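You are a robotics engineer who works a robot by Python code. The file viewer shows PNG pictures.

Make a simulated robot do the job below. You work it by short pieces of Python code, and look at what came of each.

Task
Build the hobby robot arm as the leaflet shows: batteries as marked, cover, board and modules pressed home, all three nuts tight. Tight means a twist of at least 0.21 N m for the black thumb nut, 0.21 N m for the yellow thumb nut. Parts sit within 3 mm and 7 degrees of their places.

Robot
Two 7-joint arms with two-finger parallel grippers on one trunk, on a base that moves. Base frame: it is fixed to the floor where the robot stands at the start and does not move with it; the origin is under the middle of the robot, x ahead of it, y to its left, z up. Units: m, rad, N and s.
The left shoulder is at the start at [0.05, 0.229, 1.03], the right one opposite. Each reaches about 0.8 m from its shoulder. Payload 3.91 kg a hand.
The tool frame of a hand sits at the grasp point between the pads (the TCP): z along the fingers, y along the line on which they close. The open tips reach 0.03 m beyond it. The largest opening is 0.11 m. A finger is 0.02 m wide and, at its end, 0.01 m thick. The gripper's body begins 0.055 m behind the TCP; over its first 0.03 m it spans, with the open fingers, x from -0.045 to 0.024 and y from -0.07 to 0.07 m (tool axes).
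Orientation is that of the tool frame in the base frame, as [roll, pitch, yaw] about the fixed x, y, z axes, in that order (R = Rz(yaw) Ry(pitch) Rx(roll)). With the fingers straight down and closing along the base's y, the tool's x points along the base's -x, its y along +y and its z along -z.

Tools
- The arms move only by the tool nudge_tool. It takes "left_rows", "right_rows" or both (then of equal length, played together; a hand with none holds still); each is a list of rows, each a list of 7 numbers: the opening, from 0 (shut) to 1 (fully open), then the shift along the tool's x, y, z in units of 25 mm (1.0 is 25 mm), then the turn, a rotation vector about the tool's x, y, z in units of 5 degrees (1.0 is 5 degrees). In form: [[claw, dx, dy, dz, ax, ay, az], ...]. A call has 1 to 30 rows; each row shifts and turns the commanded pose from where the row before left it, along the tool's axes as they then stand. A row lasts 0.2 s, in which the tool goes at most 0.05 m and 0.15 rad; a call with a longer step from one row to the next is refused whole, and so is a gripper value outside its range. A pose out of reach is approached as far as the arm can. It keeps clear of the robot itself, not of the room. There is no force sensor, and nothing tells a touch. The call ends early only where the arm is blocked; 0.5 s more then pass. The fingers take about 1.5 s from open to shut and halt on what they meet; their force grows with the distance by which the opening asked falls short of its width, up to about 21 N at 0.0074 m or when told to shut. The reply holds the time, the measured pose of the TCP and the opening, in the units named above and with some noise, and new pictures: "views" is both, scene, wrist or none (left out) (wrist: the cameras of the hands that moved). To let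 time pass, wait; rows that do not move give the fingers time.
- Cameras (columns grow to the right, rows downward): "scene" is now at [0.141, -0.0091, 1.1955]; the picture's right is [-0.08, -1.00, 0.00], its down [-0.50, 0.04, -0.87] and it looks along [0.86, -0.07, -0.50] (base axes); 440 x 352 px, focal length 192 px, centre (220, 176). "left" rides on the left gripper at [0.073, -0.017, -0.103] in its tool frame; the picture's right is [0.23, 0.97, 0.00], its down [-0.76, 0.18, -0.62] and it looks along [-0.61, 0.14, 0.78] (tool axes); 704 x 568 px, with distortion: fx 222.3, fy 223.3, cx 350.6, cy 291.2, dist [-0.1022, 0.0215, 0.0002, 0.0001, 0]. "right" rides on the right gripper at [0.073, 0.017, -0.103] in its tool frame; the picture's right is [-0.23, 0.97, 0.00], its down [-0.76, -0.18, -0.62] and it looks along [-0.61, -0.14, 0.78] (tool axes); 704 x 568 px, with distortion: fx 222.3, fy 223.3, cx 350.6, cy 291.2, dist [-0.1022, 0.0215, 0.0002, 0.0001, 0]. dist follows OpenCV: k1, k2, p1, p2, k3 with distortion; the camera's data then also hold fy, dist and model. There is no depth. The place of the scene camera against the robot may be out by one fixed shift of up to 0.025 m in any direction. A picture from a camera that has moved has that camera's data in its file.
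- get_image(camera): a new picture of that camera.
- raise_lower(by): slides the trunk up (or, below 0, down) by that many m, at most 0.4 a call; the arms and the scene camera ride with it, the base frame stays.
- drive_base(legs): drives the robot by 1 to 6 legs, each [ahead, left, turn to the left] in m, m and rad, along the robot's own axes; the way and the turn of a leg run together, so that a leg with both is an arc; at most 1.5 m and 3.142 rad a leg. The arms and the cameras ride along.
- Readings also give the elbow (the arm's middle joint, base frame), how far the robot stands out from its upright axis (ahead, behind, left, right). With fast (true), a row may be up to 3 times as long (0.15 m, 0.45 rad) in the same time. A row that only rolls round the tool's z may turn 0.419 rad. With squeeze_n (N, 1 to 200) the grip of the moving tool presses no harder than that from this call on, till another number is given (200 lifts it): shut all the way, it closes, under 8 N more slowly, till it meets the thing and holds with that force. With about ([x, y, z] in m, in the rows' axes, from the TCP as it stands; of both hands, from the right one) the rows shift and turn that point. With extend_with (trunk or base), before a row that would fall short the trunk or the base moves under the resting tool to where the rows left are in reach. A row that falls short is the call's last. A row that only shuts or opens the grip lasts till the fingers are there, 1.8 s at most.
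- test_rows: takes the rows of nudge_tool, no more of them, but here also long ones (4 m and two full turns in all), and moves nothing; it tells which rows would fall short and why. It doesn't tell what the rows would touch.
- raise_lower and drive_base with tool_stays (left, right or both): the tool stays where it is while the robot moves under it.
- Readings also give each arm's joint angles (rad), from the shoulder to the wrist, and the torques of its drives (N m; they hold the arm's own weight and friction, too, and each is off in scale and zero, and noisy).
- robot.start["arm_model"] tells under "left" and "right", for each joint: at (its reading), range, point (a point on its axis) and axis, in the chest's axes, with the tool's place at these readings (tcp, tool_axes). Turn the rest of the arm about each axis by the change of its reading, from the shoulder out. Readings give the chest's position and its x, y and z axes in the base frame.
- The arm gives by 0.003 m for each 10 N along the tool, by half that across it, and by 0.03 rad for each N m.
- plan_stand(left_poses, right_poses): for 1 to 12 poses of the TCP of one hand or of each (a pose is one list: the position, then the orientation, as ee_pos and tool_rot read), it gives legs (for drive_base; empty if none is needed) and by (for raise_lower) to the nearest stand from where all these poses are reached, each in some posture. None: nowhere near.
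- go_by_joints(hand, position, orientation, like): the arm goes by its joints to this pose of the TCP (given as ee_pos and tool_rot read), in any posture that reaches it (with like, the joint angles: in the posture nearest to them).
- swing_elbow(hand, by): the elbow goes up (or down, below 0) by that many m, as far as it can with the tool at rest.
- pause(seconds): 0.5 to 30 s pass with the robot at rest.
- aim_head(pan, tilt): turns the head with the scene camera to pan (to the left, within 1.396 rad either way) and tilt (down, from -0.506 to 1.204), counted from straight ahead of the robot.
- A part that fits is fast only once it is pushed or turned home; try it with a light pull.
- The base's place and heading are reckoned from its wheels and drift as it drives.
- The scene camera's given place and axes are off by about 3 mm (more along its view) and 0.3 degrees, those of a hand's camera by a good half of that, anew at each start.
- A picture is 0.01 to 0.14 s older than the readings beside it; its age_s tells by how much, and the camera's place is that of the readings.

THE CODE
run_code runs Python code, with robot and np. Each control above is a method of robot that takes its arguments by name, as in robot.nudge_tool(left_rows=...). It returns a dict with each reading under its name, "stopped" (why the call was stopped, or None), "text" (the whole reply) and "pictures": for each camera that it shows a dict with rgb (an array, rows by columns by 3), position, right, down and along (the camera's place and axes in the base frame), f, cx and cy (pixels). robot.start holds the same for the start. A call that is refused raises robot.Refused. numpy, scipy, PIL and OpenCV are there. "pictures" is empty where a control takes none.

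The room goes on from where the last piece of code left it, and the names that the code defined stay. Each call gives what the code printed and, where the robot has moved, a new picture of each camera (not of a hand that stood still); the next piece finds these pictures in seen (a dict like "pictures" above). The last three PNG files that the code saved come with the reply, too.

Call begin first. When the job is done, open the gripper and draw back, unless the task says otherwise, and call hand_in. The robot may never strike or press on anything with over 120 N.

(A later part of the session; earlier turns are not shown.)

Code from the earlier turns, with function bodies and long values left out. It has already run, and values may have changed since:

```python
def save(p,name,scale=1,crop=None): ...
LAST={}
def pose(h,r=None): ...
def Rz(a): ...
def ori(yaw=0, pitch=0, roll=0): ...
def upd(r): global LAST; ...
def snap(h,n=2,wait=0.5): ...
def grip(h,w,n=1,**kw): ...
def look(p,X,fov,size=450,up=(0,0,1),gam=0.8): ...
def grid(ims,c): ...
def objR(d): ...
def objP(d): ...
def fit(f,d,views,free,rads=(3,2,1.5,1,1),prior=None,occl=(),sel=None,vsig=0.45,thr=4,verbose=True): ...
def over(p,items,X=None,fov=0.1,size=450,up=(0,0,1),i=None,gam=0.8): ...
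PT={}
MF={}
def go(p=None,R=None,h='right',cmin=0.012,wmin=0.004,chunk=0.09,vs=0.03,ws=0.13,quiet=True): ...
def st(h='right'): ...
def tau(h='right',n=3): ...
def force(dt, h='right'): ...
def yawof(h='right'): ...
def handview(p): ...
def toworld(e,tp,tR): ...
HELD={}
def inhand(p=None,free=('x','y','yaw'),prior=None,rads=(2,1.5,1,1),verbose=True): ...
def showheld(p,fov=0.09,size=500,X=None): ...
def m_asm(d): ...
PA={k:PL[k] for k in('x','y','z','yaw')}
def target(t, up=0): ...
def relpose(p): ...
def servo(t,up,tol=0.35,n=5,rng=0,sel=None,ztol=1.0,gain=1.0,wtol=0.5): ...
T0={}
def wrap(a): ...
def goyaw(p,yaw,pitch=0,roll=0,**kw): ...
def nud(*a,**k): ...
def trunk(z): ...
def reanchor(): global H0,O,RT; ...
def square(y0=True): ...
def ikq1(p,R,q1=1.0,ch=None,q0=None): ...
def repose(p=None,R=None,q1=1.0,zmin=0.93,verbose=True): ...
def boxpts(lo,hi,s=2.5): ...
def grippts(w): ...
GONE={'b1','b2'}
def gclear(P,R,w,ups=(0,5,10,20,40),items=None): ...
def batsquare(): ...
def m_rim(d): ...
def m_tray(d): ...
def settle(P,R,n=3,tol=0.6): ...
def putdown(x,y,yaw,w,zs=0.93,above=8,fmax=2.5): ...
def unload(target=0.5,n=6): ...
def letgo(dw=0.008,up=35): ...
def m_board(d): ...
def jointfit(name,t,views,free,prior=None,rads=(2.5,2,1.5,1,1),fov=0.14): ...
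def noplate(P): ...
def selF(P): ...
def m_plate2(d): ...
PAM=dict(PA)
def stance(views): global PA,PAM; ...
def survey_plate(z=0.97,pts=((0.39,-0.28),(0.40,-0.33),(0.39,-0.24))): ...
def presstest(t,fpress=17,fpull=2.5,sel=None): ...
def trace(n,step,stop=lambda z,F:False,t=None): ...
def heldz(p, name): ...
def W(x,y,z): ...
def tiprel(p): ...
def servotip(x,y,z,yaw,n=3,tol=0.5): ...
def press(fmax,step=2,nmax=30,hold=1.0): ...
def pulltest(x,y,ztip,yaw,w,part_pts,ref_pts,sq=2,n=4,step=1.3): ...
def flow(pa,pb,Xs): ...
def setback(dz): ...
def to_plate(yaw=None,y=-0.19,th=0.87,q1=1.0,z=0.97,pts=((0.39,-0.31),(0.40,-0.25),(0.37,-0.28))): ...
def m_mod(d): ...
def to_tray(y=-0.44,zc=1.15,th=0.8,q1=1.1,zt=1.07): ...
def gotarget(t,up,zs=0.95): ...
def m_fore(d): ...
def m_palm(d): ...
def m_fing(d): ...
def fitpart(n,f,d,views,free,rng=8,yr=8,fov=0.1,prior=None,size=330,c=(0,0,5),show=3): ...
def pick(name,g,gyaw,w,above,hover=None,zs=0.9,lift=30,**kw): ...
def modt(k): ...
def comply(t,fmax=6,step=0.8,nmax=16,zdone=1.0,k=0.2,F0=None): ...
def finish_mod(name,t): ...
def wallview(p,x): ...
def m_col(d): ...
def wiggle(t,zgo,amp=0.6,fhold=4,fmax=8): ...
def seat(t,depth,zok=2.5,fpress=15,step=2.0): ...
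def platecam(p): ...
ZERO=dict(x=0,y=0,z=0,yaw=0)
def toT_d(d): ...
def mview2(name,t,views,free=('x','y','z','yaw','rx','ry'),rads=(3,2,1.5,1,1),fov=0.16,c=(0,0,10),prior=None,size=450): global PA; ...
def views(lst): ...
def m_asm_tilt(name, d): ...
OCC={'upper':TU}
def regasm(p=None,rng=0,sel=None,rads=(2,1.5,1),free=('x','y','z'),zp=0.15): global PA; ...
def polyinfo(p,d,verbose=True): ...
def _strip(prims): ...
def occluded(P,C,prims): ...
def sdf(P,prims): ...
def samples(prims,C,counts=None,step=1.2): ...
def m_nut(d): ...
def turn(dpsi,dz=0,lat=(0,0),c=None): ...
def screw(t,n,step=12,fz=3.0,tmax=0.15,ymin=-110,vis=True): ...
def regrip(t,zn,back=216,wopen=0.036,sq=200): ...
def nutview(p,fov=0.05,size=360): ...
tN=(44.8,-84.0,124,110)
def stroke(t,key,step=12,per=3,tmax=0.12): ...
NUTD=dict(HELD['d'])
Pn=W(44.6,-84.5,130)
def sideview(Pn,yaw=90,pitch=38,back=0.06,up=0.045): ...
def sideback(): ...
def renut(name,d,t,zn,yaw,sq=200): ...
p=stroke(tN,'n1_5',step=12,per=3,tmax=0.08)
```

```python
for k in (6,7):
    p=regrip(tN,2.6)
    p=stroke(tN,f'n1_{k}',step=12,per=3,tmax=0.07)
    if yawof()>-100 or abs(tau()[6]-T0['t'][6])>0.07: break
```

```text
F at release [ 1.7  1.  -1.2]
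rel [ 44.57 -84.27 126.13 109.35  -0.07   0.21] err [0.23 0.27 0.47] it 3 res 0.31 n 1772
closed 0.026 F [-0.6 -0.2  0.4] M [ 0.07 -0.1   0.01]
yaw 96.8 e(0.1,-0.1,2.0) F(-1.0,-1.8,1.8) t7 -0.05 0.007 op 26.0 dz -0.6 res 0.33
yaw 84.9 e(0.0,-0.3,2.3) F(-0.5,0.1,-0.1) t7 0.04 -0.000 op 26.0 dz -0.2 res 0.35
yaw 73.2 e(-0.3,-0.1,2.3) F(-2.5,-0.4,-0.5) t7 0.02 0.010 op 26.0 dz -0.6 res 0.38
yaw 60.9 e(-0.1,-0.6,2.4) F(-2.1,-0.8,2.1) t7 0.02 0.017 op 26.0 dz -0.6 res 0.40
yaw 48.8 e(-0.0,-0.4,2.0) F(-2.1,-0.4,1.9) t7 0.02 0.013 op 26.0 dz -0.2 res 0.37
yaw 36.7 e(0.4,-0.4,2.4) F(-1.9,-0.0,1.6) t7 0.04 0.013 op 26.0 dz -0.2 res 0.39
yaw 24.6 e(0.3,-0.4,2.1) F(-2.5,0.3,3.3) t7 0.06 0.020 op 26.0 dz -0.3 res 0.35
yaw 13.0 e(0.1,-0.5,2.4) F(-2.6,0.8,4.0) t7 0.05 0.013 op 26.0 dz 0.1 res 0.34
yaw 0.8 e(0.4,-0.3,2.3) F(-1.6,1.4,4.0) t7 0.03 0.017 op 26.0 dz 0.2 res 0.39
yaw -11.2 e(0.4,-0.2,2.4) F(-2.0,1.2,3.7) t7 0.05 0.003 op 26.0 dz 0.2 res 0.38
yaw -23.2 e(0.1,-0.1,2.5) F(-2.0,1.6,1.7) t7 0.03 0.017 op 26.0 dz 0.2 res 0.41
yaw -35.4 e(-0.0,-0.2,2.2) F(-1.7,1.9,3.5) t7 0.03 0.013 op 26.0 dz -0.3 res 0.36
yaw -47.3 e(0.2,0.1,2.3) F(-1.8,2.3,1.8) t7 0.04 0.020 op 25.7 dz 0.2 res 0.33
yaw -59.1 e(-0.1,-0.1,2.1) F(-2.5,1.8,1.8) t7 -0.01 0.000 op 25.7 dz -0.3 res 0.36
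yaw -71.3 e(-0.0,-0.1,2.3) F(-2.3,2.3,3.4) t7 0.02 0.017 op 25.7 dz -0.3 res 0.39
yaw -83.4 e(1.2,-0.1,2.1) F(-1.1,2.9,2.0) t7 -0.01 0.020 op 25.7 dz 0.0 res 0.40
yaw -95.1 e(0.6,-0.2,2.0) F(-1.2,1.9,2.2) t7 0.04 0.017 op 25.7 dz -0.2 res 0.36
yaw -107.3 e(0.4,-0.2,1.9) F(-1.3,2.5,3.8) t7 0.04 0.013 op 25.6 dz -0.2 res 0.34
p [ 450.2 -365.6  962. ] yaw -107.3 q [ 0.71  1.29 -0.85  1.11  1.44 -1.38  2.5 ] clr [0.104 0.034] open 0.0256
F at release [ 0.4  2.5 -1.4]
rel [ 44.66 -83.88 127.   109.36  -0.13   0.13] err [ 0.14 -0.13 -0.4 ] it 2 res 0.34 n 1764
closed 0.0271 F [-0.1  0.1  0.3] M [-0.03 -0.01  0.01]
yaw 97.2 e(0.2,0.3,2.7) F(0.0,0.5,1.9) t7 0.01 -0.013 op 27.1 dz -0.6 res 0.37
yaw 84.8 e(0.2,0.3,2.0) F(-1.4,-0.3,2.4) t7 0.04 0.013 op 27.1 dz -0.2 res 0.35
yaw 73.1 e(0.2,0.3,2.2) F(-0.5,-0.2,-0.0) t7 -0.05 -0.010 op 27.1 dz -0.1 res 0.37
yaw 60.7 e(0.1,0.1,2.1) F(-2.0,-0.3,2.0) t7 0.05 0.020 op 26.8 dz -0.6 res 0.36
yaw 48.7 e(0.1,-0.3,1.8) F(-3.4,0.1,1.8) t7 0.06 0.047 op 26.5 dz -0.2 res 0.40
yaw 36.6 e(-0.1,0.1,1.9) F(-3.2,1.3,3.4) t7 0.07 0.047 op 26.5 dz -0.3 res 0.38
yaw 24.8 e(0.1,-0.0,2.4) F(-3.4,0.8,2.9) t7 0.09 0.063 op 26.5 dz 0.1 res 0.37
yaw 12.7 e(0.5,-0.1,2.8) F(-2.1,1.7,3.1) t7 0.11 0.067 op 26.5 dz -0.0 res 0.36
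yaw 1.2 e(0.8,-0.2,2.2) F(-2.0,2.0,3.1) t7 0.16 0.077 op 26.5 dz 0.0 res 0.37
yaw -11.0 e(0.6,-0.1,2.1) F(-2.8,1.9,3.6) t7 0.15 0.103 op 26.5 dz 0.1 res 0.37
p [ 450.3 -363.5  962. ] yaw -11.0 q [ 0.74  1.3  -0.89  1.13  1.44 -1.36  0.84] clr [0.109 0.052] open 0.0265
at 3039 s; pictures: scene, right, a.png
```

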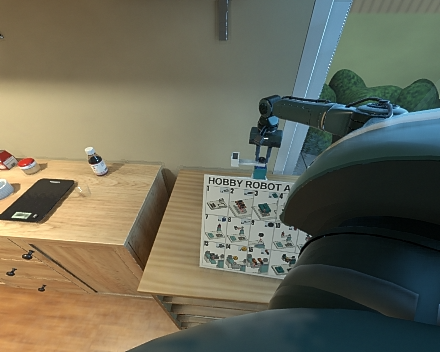

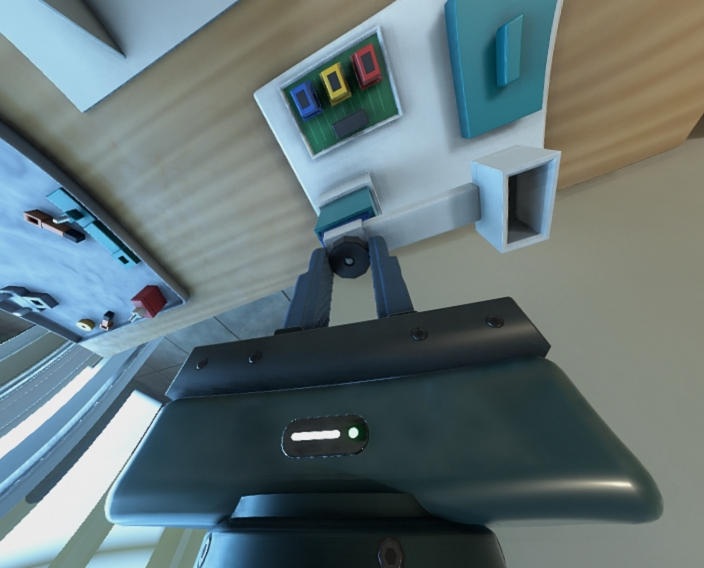

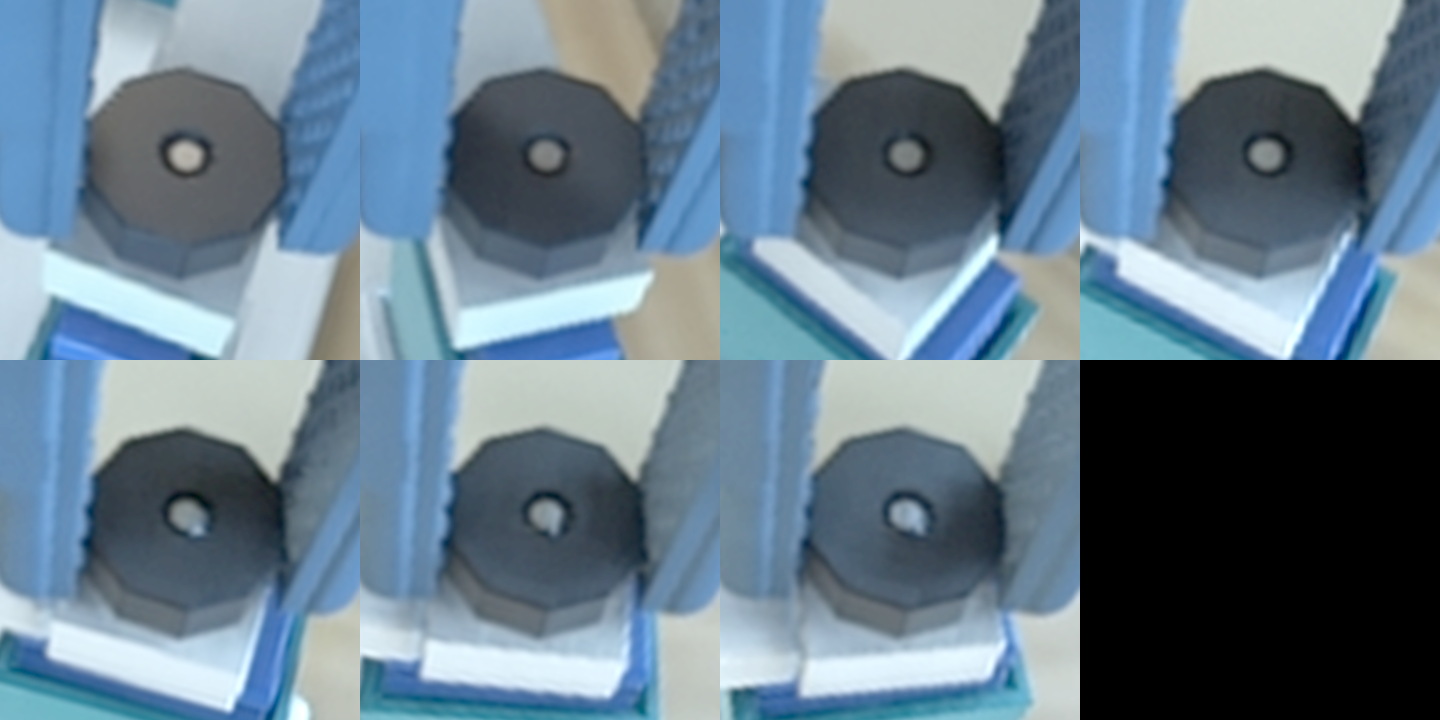

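```python
def tighten(t,goal=0.3,step=10,fz=4.0,ymin=-110,nmax=24):
    F,M=force(tau(n=2)-T0['t'])
    for i in range(nmax):
        if yawof()-step<ymin-1: print('end of stroke'); return False
        dz=float(np.clip((-F[2]-fz)/2.4*0.4,-0.5,0.5))
        lat=-np.clip(np.where(np.abs(F[:2])>2.0,F[:2]*0.08,0),-0.4,0.4)
        turn(-step,dz,lat); t7a=LAST['right_joint torques'][6]
        p=regasm(free=('x','y','z','yaw')); rp=relpose(p); tq=tau(n=4); F,M=force(tq-T0['t']); e=rp[:3]-np.array(t[:3])
        d=fit(MF[HELD['n']],dict(HELD['d'],x=HELD['d']['x']+1.2),[handview(p)],['x','y','yaw'],rads=(2,1.5,1),prior=dict(x=3,y=2,yaw=15),verbose=False)
        print(f'yaw {yawof():.1f} e({e[0]:.1f},{e[1]:.1f},{e[2]:.1f}) F({F[0]:.1f},{F[1]:.1f},{-F[2]:.1f}) t7 {t7a:.2f} {tq[6]:.3f} op {LAST["right_opening"]*1e3:.1f} plate {PA["x"]:.1f},{PA["y"]:.1f},{PA["yaw"]:.2f} slip {d["yaw"]:.1f}')
        if tq[6]>goal: return True
        if -F[2]>12 or np.abs(F[:2]).max()>10 or abs(PA['yaw']-PAM['yaw'])>2.0 or abs(d['yaw'])>14: print('stopped'); return None
r=tighten(tN,goal=0.3); p=snap('right'); save(nutview(p,0.08,600),'a.png')
```

```text
yaw -21.3 e(0.5,-0.2,1.8) F(-2.3,2.3,1.8) t7 0.17 0.088 op 26.5 plate 405.8,-279.9,-0.57 slip 1.3
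yaw -31.1 e(0.5,-0.0,3.0) F(-1.5,2.2,3.6) t7 0.19 0.102 op 26.5 plate 405.6,-280.1,-0.69 slip 2.2
yaw -41.1 e(0.5,-0.1,2.9) F(-1.4,2.3,3.7) t7 0.22 0.120 op 26.9 plate 405.0,-280.3,-0.56 slip 2.1
yaw -51.2 e(0.6,-0.1,3.1) F(-3.1,1.8,3.3) t7 0.23 0.118 op 26.9 plate 405.5,-280.3,-0.71 slip 3.3
yaw -61.2 e(0.0,-0.7,1.4) F(-1.4,2.0,5.3) t7 0.25 0.150 op 26.9 plate 405.8,-280.4,-0.56 slip 2.9
yaw -71.0 e(0.4,-0.5,1.9) F(0.9,3.7,4.4) t7 0.26 0.138 op 26.9 plate 405.8,-279.9,-0.57 slip 2.3
yaw -81.0 e(0.6,0.3,2.0) F(0.3,1.0,3.4) t7 0.23 0.145 op 27.0 plate 404.1,-279.9,-0.55 slip 8.1
yaw -91.3 e(-0.1,0.1,0.7) F(-0.5,0.3,3.1) t7 0.15 0.090 op 26.7 plate 404.7,-280.4,-0.42 slip -6.6
yaw -101.1 e(0.2,0.5,0.6) F(-1.6,-0.2,1.6) t7 0.02 -0.013 op 25.2 plate 404.6,-279.2,-0.47 slip 4.5
end of stroke
at 3065 s; pictures: scene, right, a.png
```

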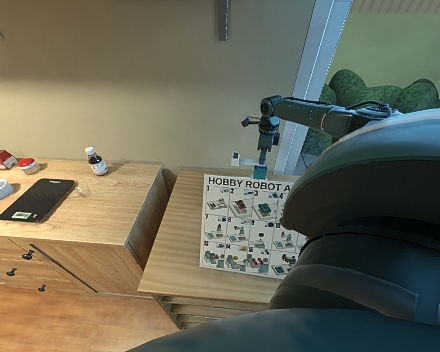

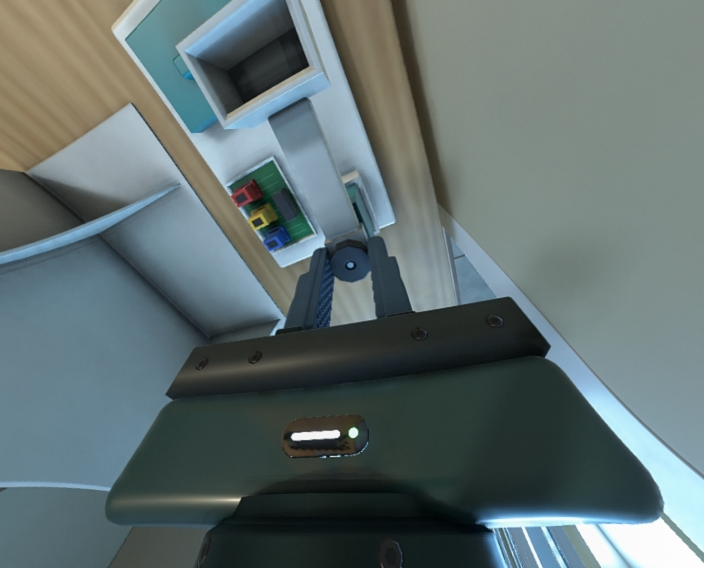

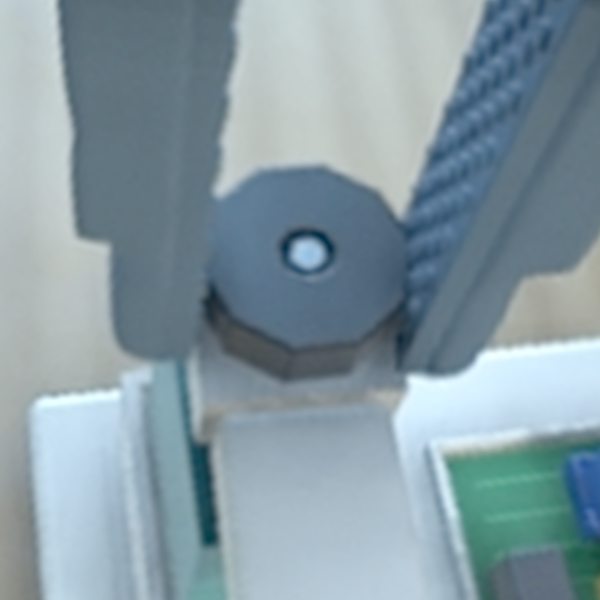

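```python
def nutang(p=None,ret=False):
    p=p or snap('right',wait=0)
    best=None
    for y0 in(-12,0,12):
        d=fit(MF[HELD['n']],dict(HELD['d'],x=NX[0],yaw=y0),[handview(p)],['x','y','yaw'],rads=(2.5,2,1.5,1),prior=dict(x=3,y=2,yaw=30),verbose=False)
        if best is None or d['_res']/max(d['_n'],1)<best['_res']/max(best['_n'],1): best=d
    NX[0]=best['x']; s=(best['yaw']+18)%36-18
    return (s,(yawof()+s)%36,best) 
NX=[2.5]
s,a,d=nutang(); print('slip',s,'abs',a,'x',d['x'],d['y'],d['_res'],d['_n'])
for i in range(4):
    turn(-4); print(round(yawof(),1),LAST['right_joint torques'][6],LAST['right_opening'])
s,a,d=nutang(); print('slip',s,'abs',a,'x',d['x'],d['y'],d['_res'],d['_n']); print(tau(n=3)[6]); st()
p=snap('right'); save(grid([nutview(p,0.06,600),over(handview(p),[(MF['nut2'],d)],X=objP(d)+[0,0,0.004],fov=0.06,size=600,up=(1,0,0))],2),'a.png')
```

```text
slip -8.114426095273876 abs 34.8239473530744 x 4.0141737419123515 -0.9525947938344734 0.30427733009799346 82
-104.6 0.27 0.0252
-108.8 0.3 0.0251
-112.6 0.32 0.0252
-116.6 0.27 0.0252
slip -6.744543074407954 abs 20.66756756636987 x 4.380245826921915 -1.0378218701304425 0.2886066587032581 79
0.20333333333333337
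p [ 451.1 -363.5  960.3] yaw -117.0 q [ 0.68  1.28 -0.81  1.1   1.44 -1.38  2.66] clr [0.103 0.022] open 0.0252
at 3069 s; pictures: scene, right, a.png
```

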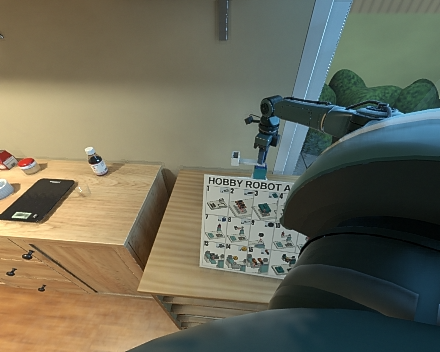

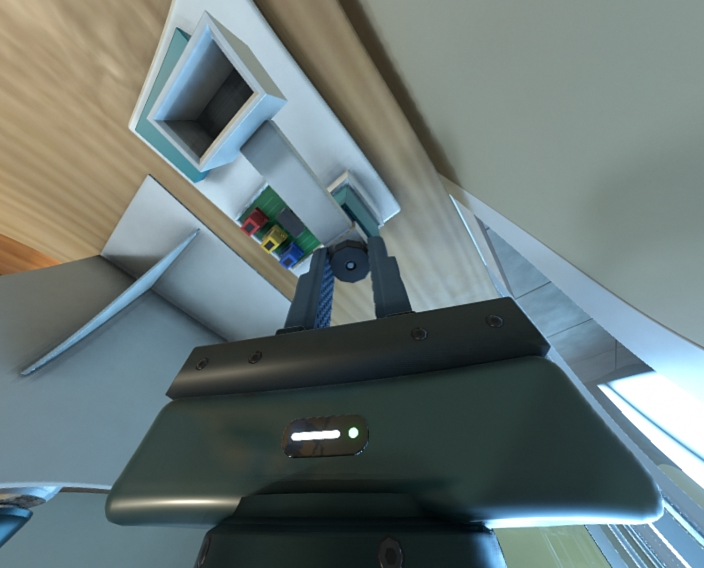

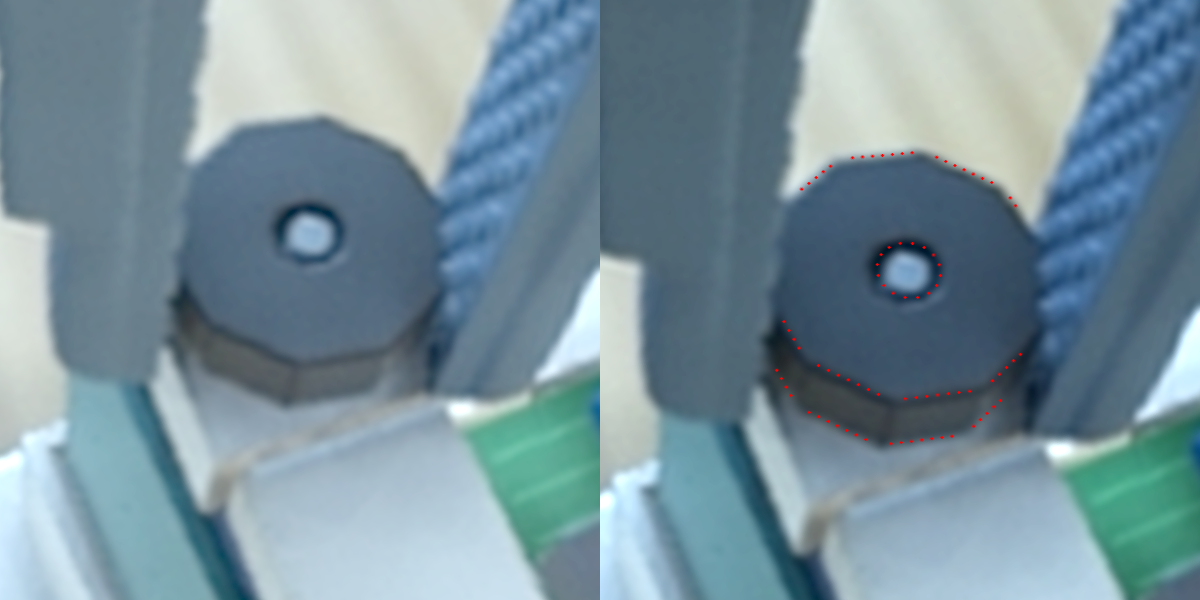

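```python
turn(1.0)
p=regrip(tN,1.8,back=90)
def finish(t,goal=0.35,step=5,nmax=12,ymin=-112):
    hist=[]; s,a,d=nutang(); print('start slip',round(s,1),'op',LAST['right_opening'],'t7',round(tau(n=3)[6],3)); s0=s
    for i in range(nmax):
        if yawof()-step<ymin: print('end of stroke'); return False
        turn(-step); t7=LAST['right_joint torques'][6]; hist.append(t7); F,M=force(np.array(LAST['right_joint torques'])-T0['t'])
        p=snap('right',wait=0); s,a,d=nutang(p); regasm(p,free=('x','y','z','yaw'))
        print(f'yaw {yawof():.1f} t7 {t7:.2f} op {LAST["right_opening"]*1e3:.1f} slip {s:.1f} F({F[0]:.1f},{F[1]:.1f},{-F[2]:.1f}) plate {PA["x"]:.1f},{PA["y"]:.1f},{PA["yaw"]:.2f}')
        if len(hist)>=3 and np.mean(hist[-3:])>=goal: return True
        if (s-s0+18)%36-18>9 or abs(PA['yaw']-PAM['yaw'])>1.5: print('slip or plate turned'); return None
r=finish(tN); print(r,tau(n=3)[6])
p=snap('right'); save(nutview(p,0.08,600),'a.png')
```

```text
F at release [-1.9 -1.  -1.7]
rel [ 44.94 -83.88 125.66 -25.78  -0.23  -0.39] err [-0.14 -0.11  0.14] it 1 res 0.41 n 2349
closed 0.0251 F [ 0.5  2.  -0.1] M [-0.03  0.06 -0.  ]
start slip 14.3 op 0.0251 t7 -0.02
yaw -30.9 t7 0.31 op 25.1 slip 13.8 F(-0.0,3.3,-0.7) plate 406.0,-279.5,-0.75
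yaw -35.8 t7 0.37 op 25.1 slip 14.2 F(2.9,2.7,-0.4) plate 406.0,-279.2,-0.89
yaw -40.7 t7 0.33 op 25.1 slip 14.1 F(-0.8,0.6,-0.7) plate 405.9,-279.7,-0.59
yaw -45.7 t7 0.35 op 25.1 slip 13.2 F(0.9,2.6,2.1) plate 405.4,-279.5,-0.59
yaw -51.0 t7 0.35 op 25.4 slip 14.2 F(-0.4,3.4,-0.3) plate 405.9,-279.9,-0.75
yaw -55.9 t7 0.34 op 25.4 slip 13.9 F(-1.8,2.0,-0.4) plate 405.7,-280.4,-0.76
yaw -60.8 t7 0.39 op 25.4 slip 14.4 F(-0.2,3.3,-0.8) plate 404.5,-279.6,-0.45
True 0.3
at 3088 s; pictures: scene, right, a.png
```

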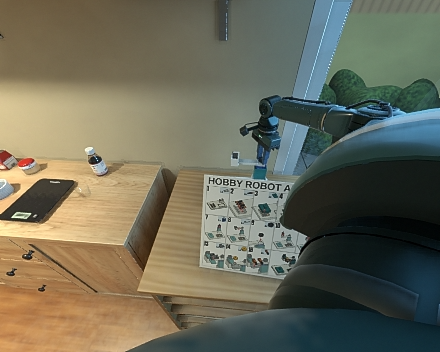

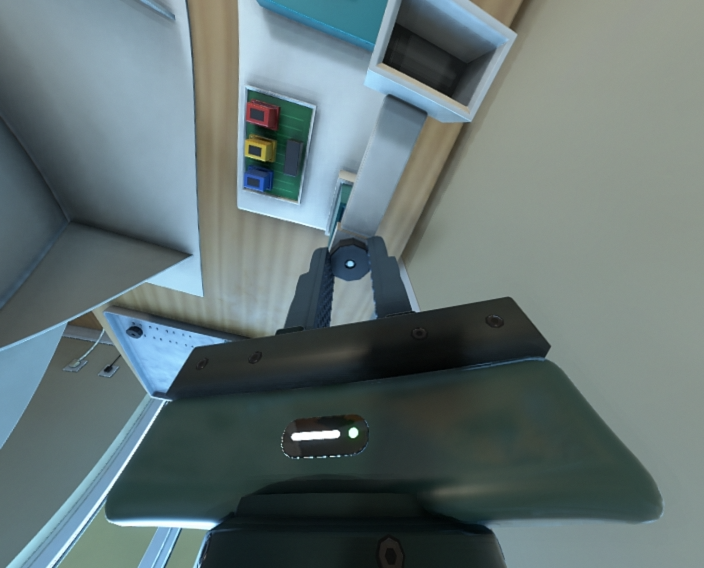

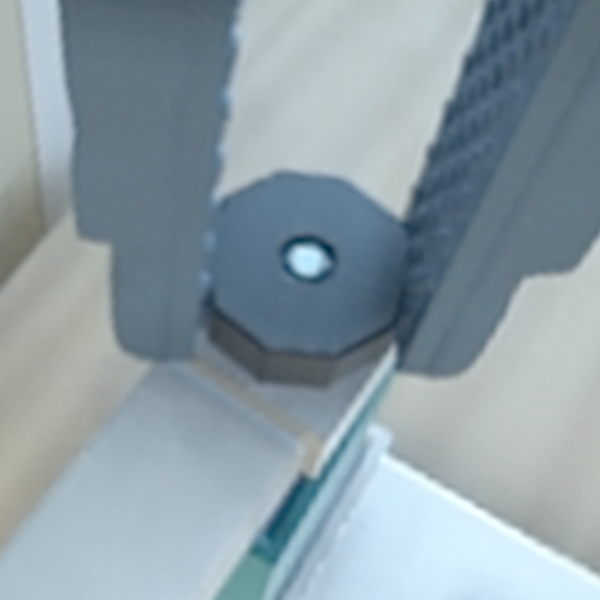

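```python
turn(0.8); NUTD=dict(HELD['d'])
print('F at release',np.round(unload(),1)); grip('right',0.038); upd(robot.pause(seconds=0.5)); HELD.clear(); nud((0,0,55),vs=0.006)
V=views([(W(45,-60,215),-40),(W(45,10,205),-40),(W(30,10,205),0),(W(45,0,205),50),(W(45,-10,205),90)])
TU=OCC.pop('upper')
d,ims=mview2('upper',(45,-84.8,111.3,0,-0.5,0),V,fov=0.18,c=(0,60,10))
save(grid(ims,3),'a.png'); TU2=d
```

```text
F at release [-0.6  2.1  0.5]
upper on plate: x=45.60(0.11) y=-84.95(0.09) z=112.08(0.22) yaw=-1.35(0.08) rx=-0.79(0.14) ry=-4.24(0.30) n 1778 res 0.38
at 3102 s; pictures: scene, right, a.png
```

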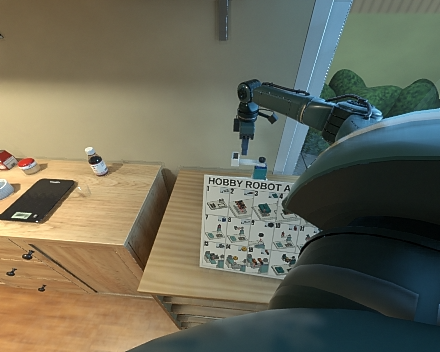

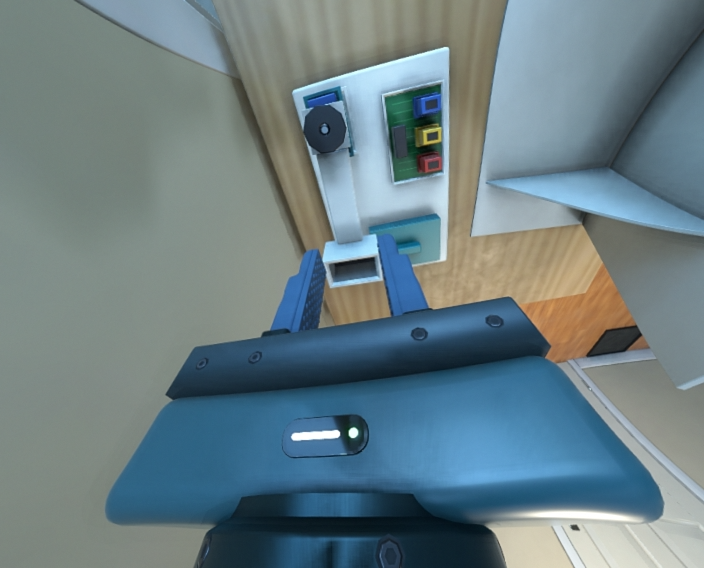

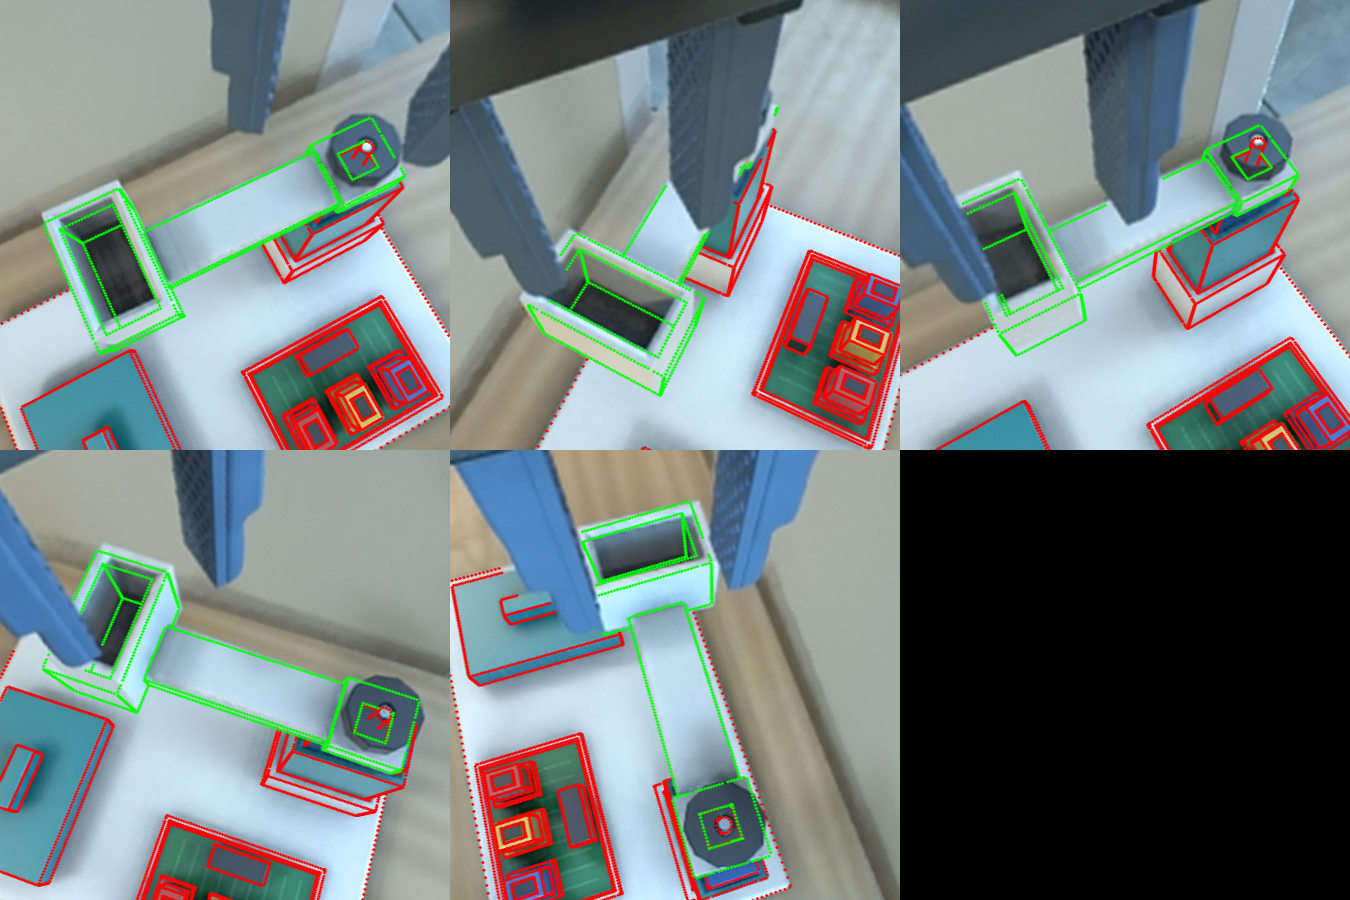

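```python
res=[]
for y0 in(-2,-3,-4):
    d,ims=mview2('upper',(45,-84.8,111.3,y0,0,0),V,free=('x','y','z','yaw','rx'),fov=0.18,c=(0,60,10),rads=(4,3,2,1.5,1,1)); res.append((d,ims))
d=min(res,key=lambda r:r[0]['_res'])[0]
d,ims=mview2('upper',(d['x'],d['y'],d['z'],d['yaw'],d['rx'],0),V,fov=0.17,c=(0,60,10),rads=(2,1.5,1,1))
save(grid(ims,3),'a.png'); TU2=d
```

```text
upper on plate: x=45.12(0.09) y=-84.88(0.08) z=111.99(0.19) yaw=-2.44(0.04) rx=-0.50(0.11) n 2688 res 0.27
upper on plate: x=45.12(0.09) y=-84.88(0.08) z=111.99(0.19) yaw=-2.44(0.04) rx=-0.51(0.11) n 2687 res 0.27
upper on plate: x=45.12(0.09) y=-84.88(0.08) z=112.00(0.19) yaw=-2.43(0.04) rx=-0.51(0.11) n 2686 res 0.27
upper on plate: x=45.13(0.09) y=-84.88(0.08) z=111.98(0.19) yaw=-2.45(0.05) rx=-0.50(0.12) ry=-0.09(0.17) n 2686 res 0.28
at 3102 s; pictures: a.png
```

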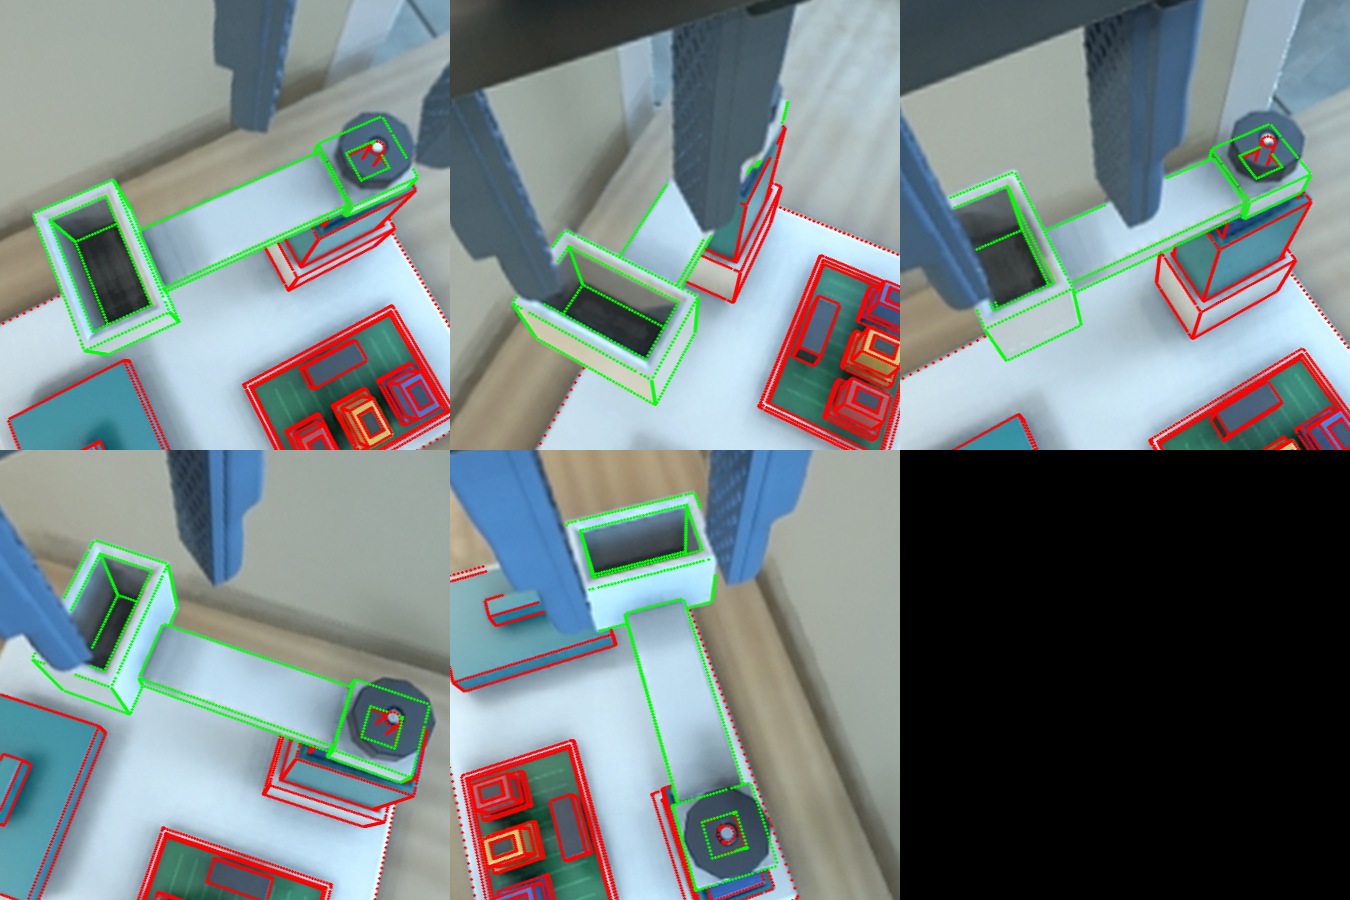

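```python
OCC['upper']=TU2
MF['nutA']=m_nut; OCC['nutA']=dict(x=44.7,y=-84.7,z=128.8,yaw=0,r=14.2,ri=3.1,h=10)
sh=lambda d:{k:round(float(v),2) for k,v in d.items() if not k.startswith('_')}
print(sh(PT['sred'])); print(GONE)
```

```text
{'x': 456.27, 'y': -745.46, 'z': 783.3, 'yaw': 64.06, 'a': 19.41, 'b': 39.3, 'h': 41.12, 's': 11.78, 'sh': 12.93, 'st': 13.55}
{'b4', 'b2', 'myel', 'b3', 'mblue', 'cover', 'sblue', 'col', 'mred', 'board', 'b1', 'upper', 'nut2'}
at 3102 s; pictures: none, as the robot has not moved
```

```python
p0,R0=pose('right'); go([p0[0],p0[1],1.06],R0); goyaw([0.42,-0.32,1.08],20)
to_tray(th=0.8,zt=1.08)
grip('right',0.06)
V=views([((0.42,-0.76,0.94),0),((0.44,-0.74,0.93),-35),((0.43,-0.78,0.93),40)])
ims=fitpart('sred',MF['sred'],PT['sred'],V,['yaw'],rng=10,yr=8,fov=0.12,c=(0,0,25),size=450)
ims+=fitpart('fore',MF['fore'],PT['fore'],V,['yaw'],rng=10,yr=6,fov=0.18,c=(-40,0,5),size=450)
save(grid(ims,3),'a.png')
```

```text
base [-0.2747 -0.4361  0.8008] chest z 1.2832
sred: x=454.80(0.49) y=-744.72(0.47) yaw=63.79(0.27) n 1010 res 0.24
fore: x=381.59(0.46) y=-716.57(0.47) yaw=-3.32(0.06) n 1741 res 0.24
at 3121 s; pictures: scene, right, left, a.png
```

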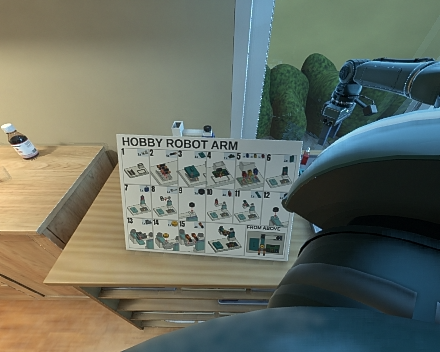

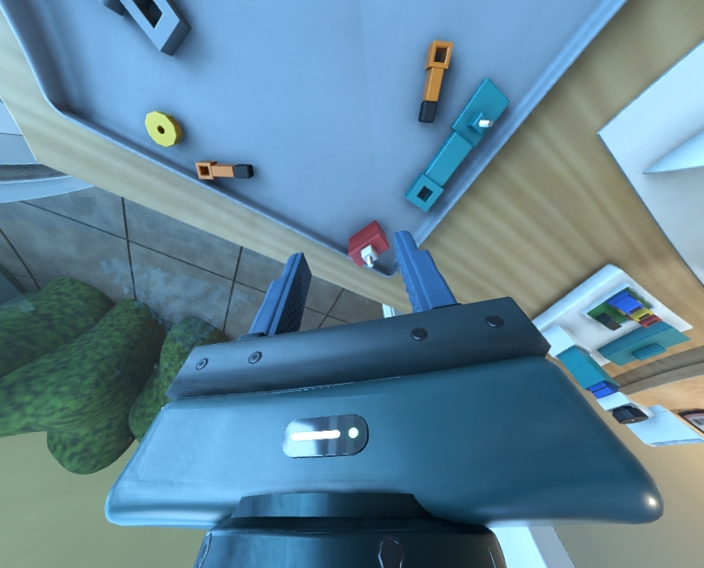

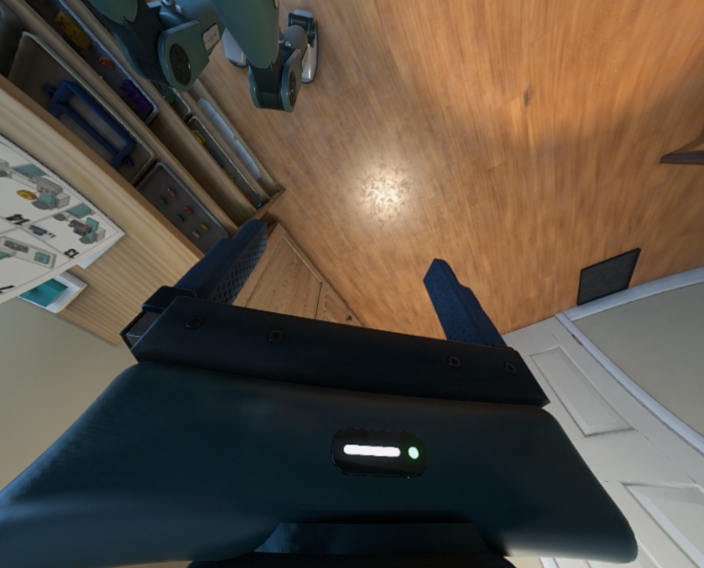

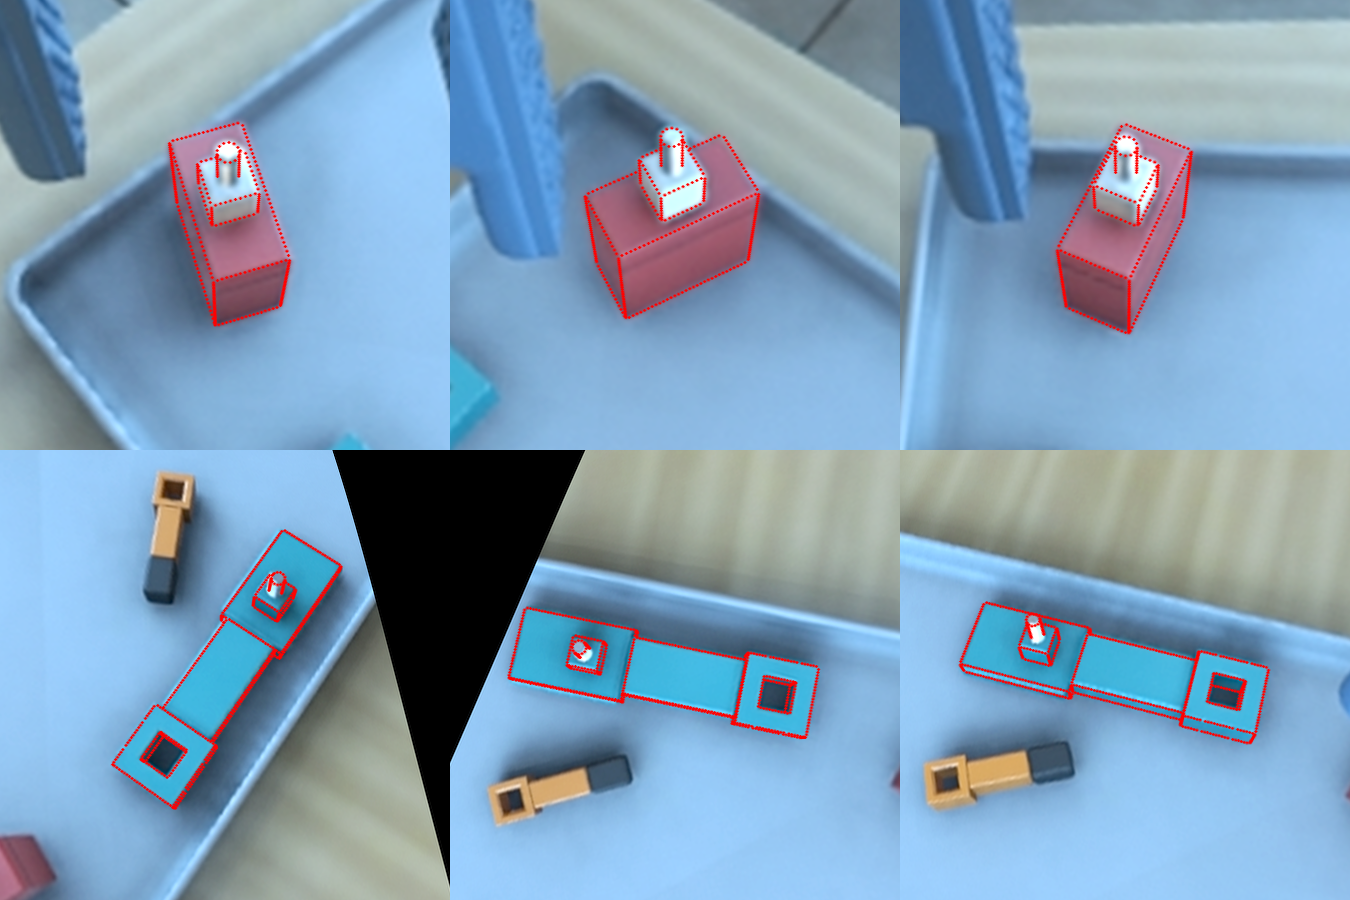

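```python
p=pick('sred',(0,0,60.2),-90,0.034,above=18,hover=45,zs=0.93,lift=30)
print(sh(HELD['d'])); save(showheld(p,fov=0.12,size=600,X=np.array([0,0,-0.035])),'a.png')
```

```text
clear {'sred': 7.3, 'floor': 30.2}
p [ 454.2 -745.2  889.2] yaw -25.8 q [ 0.88  1.57 -1.16  0.9   1.75 -1.34  0.57] clr [0.118 0.033] open 0.0344
sred at [ 454.6 -744.4  783.3   65.2] left err [ 0.1 -0.1 -0.1] [-0.1  0.2  0.9] res 0.27 n 313 it 0
sred at [ 453.9 -745.   783.3   64.8] left err [-0.3  0.1  0.2] [ 0.1  0.  -0.2] res 0.24 n 340 it 3
down [(4, 0.8), (7, 0.7), (10, 0.9), (13, 1.2), (16, 0.3), (17, -0.9)] F [-0.3 -0.2  0.9]
sred at [ 454.5 -745.3  783.3   64.7] left err [-0.  -0.1  0.2] [0.  0.  0.1] res 0.27 n 324 it 1
opening 0.0191 in hand {'x': 0.03, 'y': -0.22, 'z': -59.96, 'yaw': 89.85, 'rx': 0.01, 'ry': -0.01}
x=0.00(0.12) y=-0.25(0.09) yaw=89.52(0.38) n 227 res 0.25
{'x': 0.0, 'y': -0.25, 'z': -59.96, 'yaw': 89.52, 'a': 19.41, 'b': 39.3, 'h': 41.12, 's': 11.78, 'sh': 12.93, 'st': 13.55, 'ry': -0.01, 'rx': 0.01}
at 3143 s; pictures: scene, right, a.png
```

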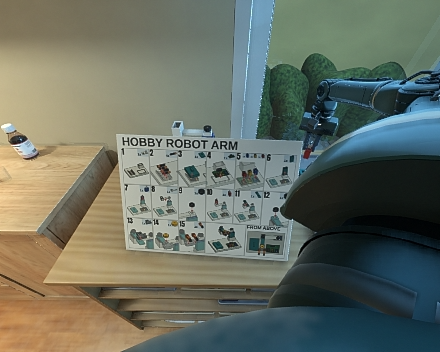

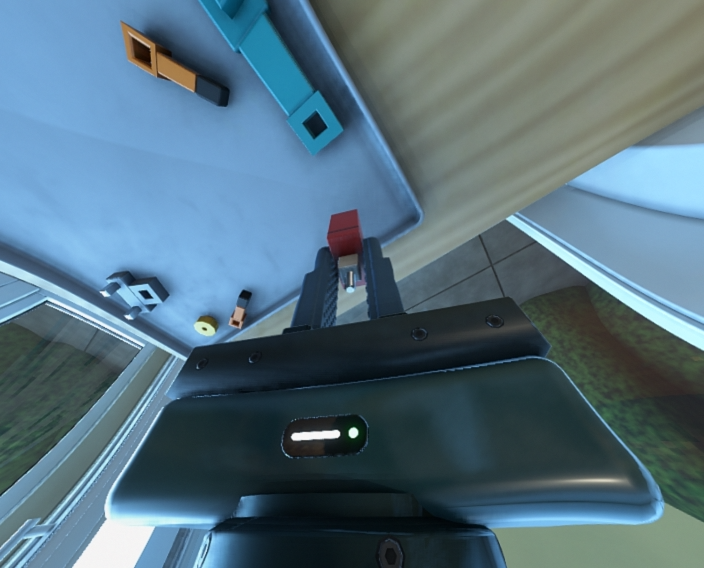

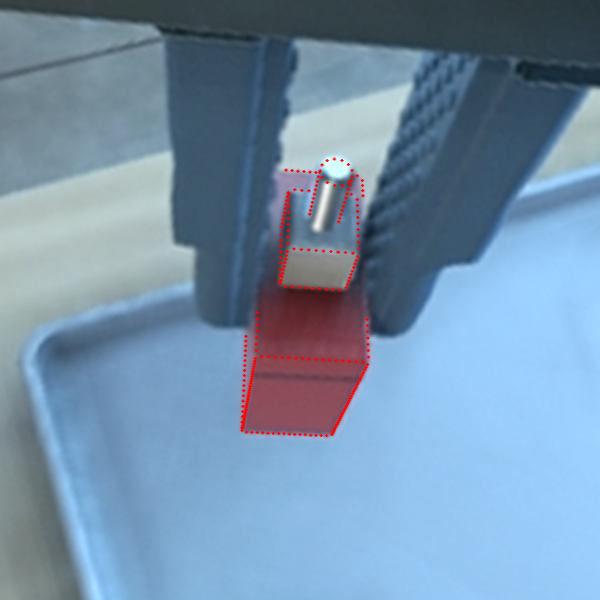

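```python
r=to_plate(yaw=-3,y=-0.24,z=1.05)
p=inhand(); square(y0=False)
def parent(name,p,free=('x','y','yaw'),prior=None,rads=(2.5,2,1.5,1),verbose=True):
    # refit a placed part (kept in OCC, plate frame) in this picture
    q=platecam(p); occ=[(m_asm,ZERO)]+[(MF[k],v) for k,v in OCC.items() if k!=name]
    if HELD:
        d=toworld(HELD['d'],p['tp'],p['tR']); e=dict(d); e['x'],e['y'],e['z']=objR(PA).T@(objP(d)-objP(PA))*1e3; e['yaw']=d['yaw']-PA['yaw']; occ.append((MF[HELD['n']],e))
    d=dict(OCC[name]); d.pop('_off',None)
    return fit(MF[name],d,[q],list(free),rads=rads,occl=occ,prior=prior,verbose=verbose)
def onpart(d,v): return (objP(d)+objR(d)@np.array(v,float)*1e-3)*1e3
def showall(p,X,fov=0.12,size=600,extra=()):
    def toPA(d):
        e=dict(d); e['x'],e['y'],e['z']=(objP(PA)+objR(PA)@objP(d))*1e3; e['yaw']=d['yaw']+PA['yaw']; e.pop('_off',None); return e
    it=[(m_asm,PA)]+([(MF[HELD['n']],toworld(HELD['d'],p['tp'],p['tR']))] if HELD else [])+[(MF[k],toPA(v)) for k,v in OCC.items()]+[(f,toPA(v)) for f,v in extra]
    return over(p,it,X=objP(PA)+objR(PA)@np.array(X[:3],float)*1e-3,fov=fov,size=size,up=-p['tR'][:,0])
E=onpart(OCC['upper'],(0,105.03,8.3)); print(E, onpart(OCC['upper'],(0,105.03,34.3)))
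tR=(E[0],E[1],E[2],90+OCC['upper']['yaw'])
gotarget(tR,45,zs=1.05); p=servo(tR,38,gain=0.7)
d=parent('upper',p); print(onpart(d,(0,105.03,34.3)))
save(showall(p,E+[0,0,26],0.13,800),'a.png')
```

```text
base [-0.2753 -0.2402  0.8682] chest z 1.2773
stance [ 406.12 -280.93  803.4    -0.66    0.26] sd [0.55 0.21 0.35 0.02 0.01]
x=0.01(0.12) y=-0.57(0.09) yaw=88.29(0.42) n 239 res 0.27
[ 49.6033  20.1229 119.3718] [ 49.5726  20.3502 145.3708]
p [ 455.2 -260.  1029. ] yaw -3.0 q [ 1.08  1.23 -1.04  1.14  1.4  -1.56  0.8 ] clr [0.116 0.057] open 0.0191
rel [ 49.73  20.79 157.45  87.49   0.05   0.05] err [-0.14 -0.66 -0.08] it 4 res 0.27 n 2546
x=45.24(0.13) y=-85.00(0.10) yaw=-2.31(0.12) n 442 res 0.17
[ 49.4223  20.2398 145.3708]
at 3163 s; pictures: scene, right, left, a.png
```

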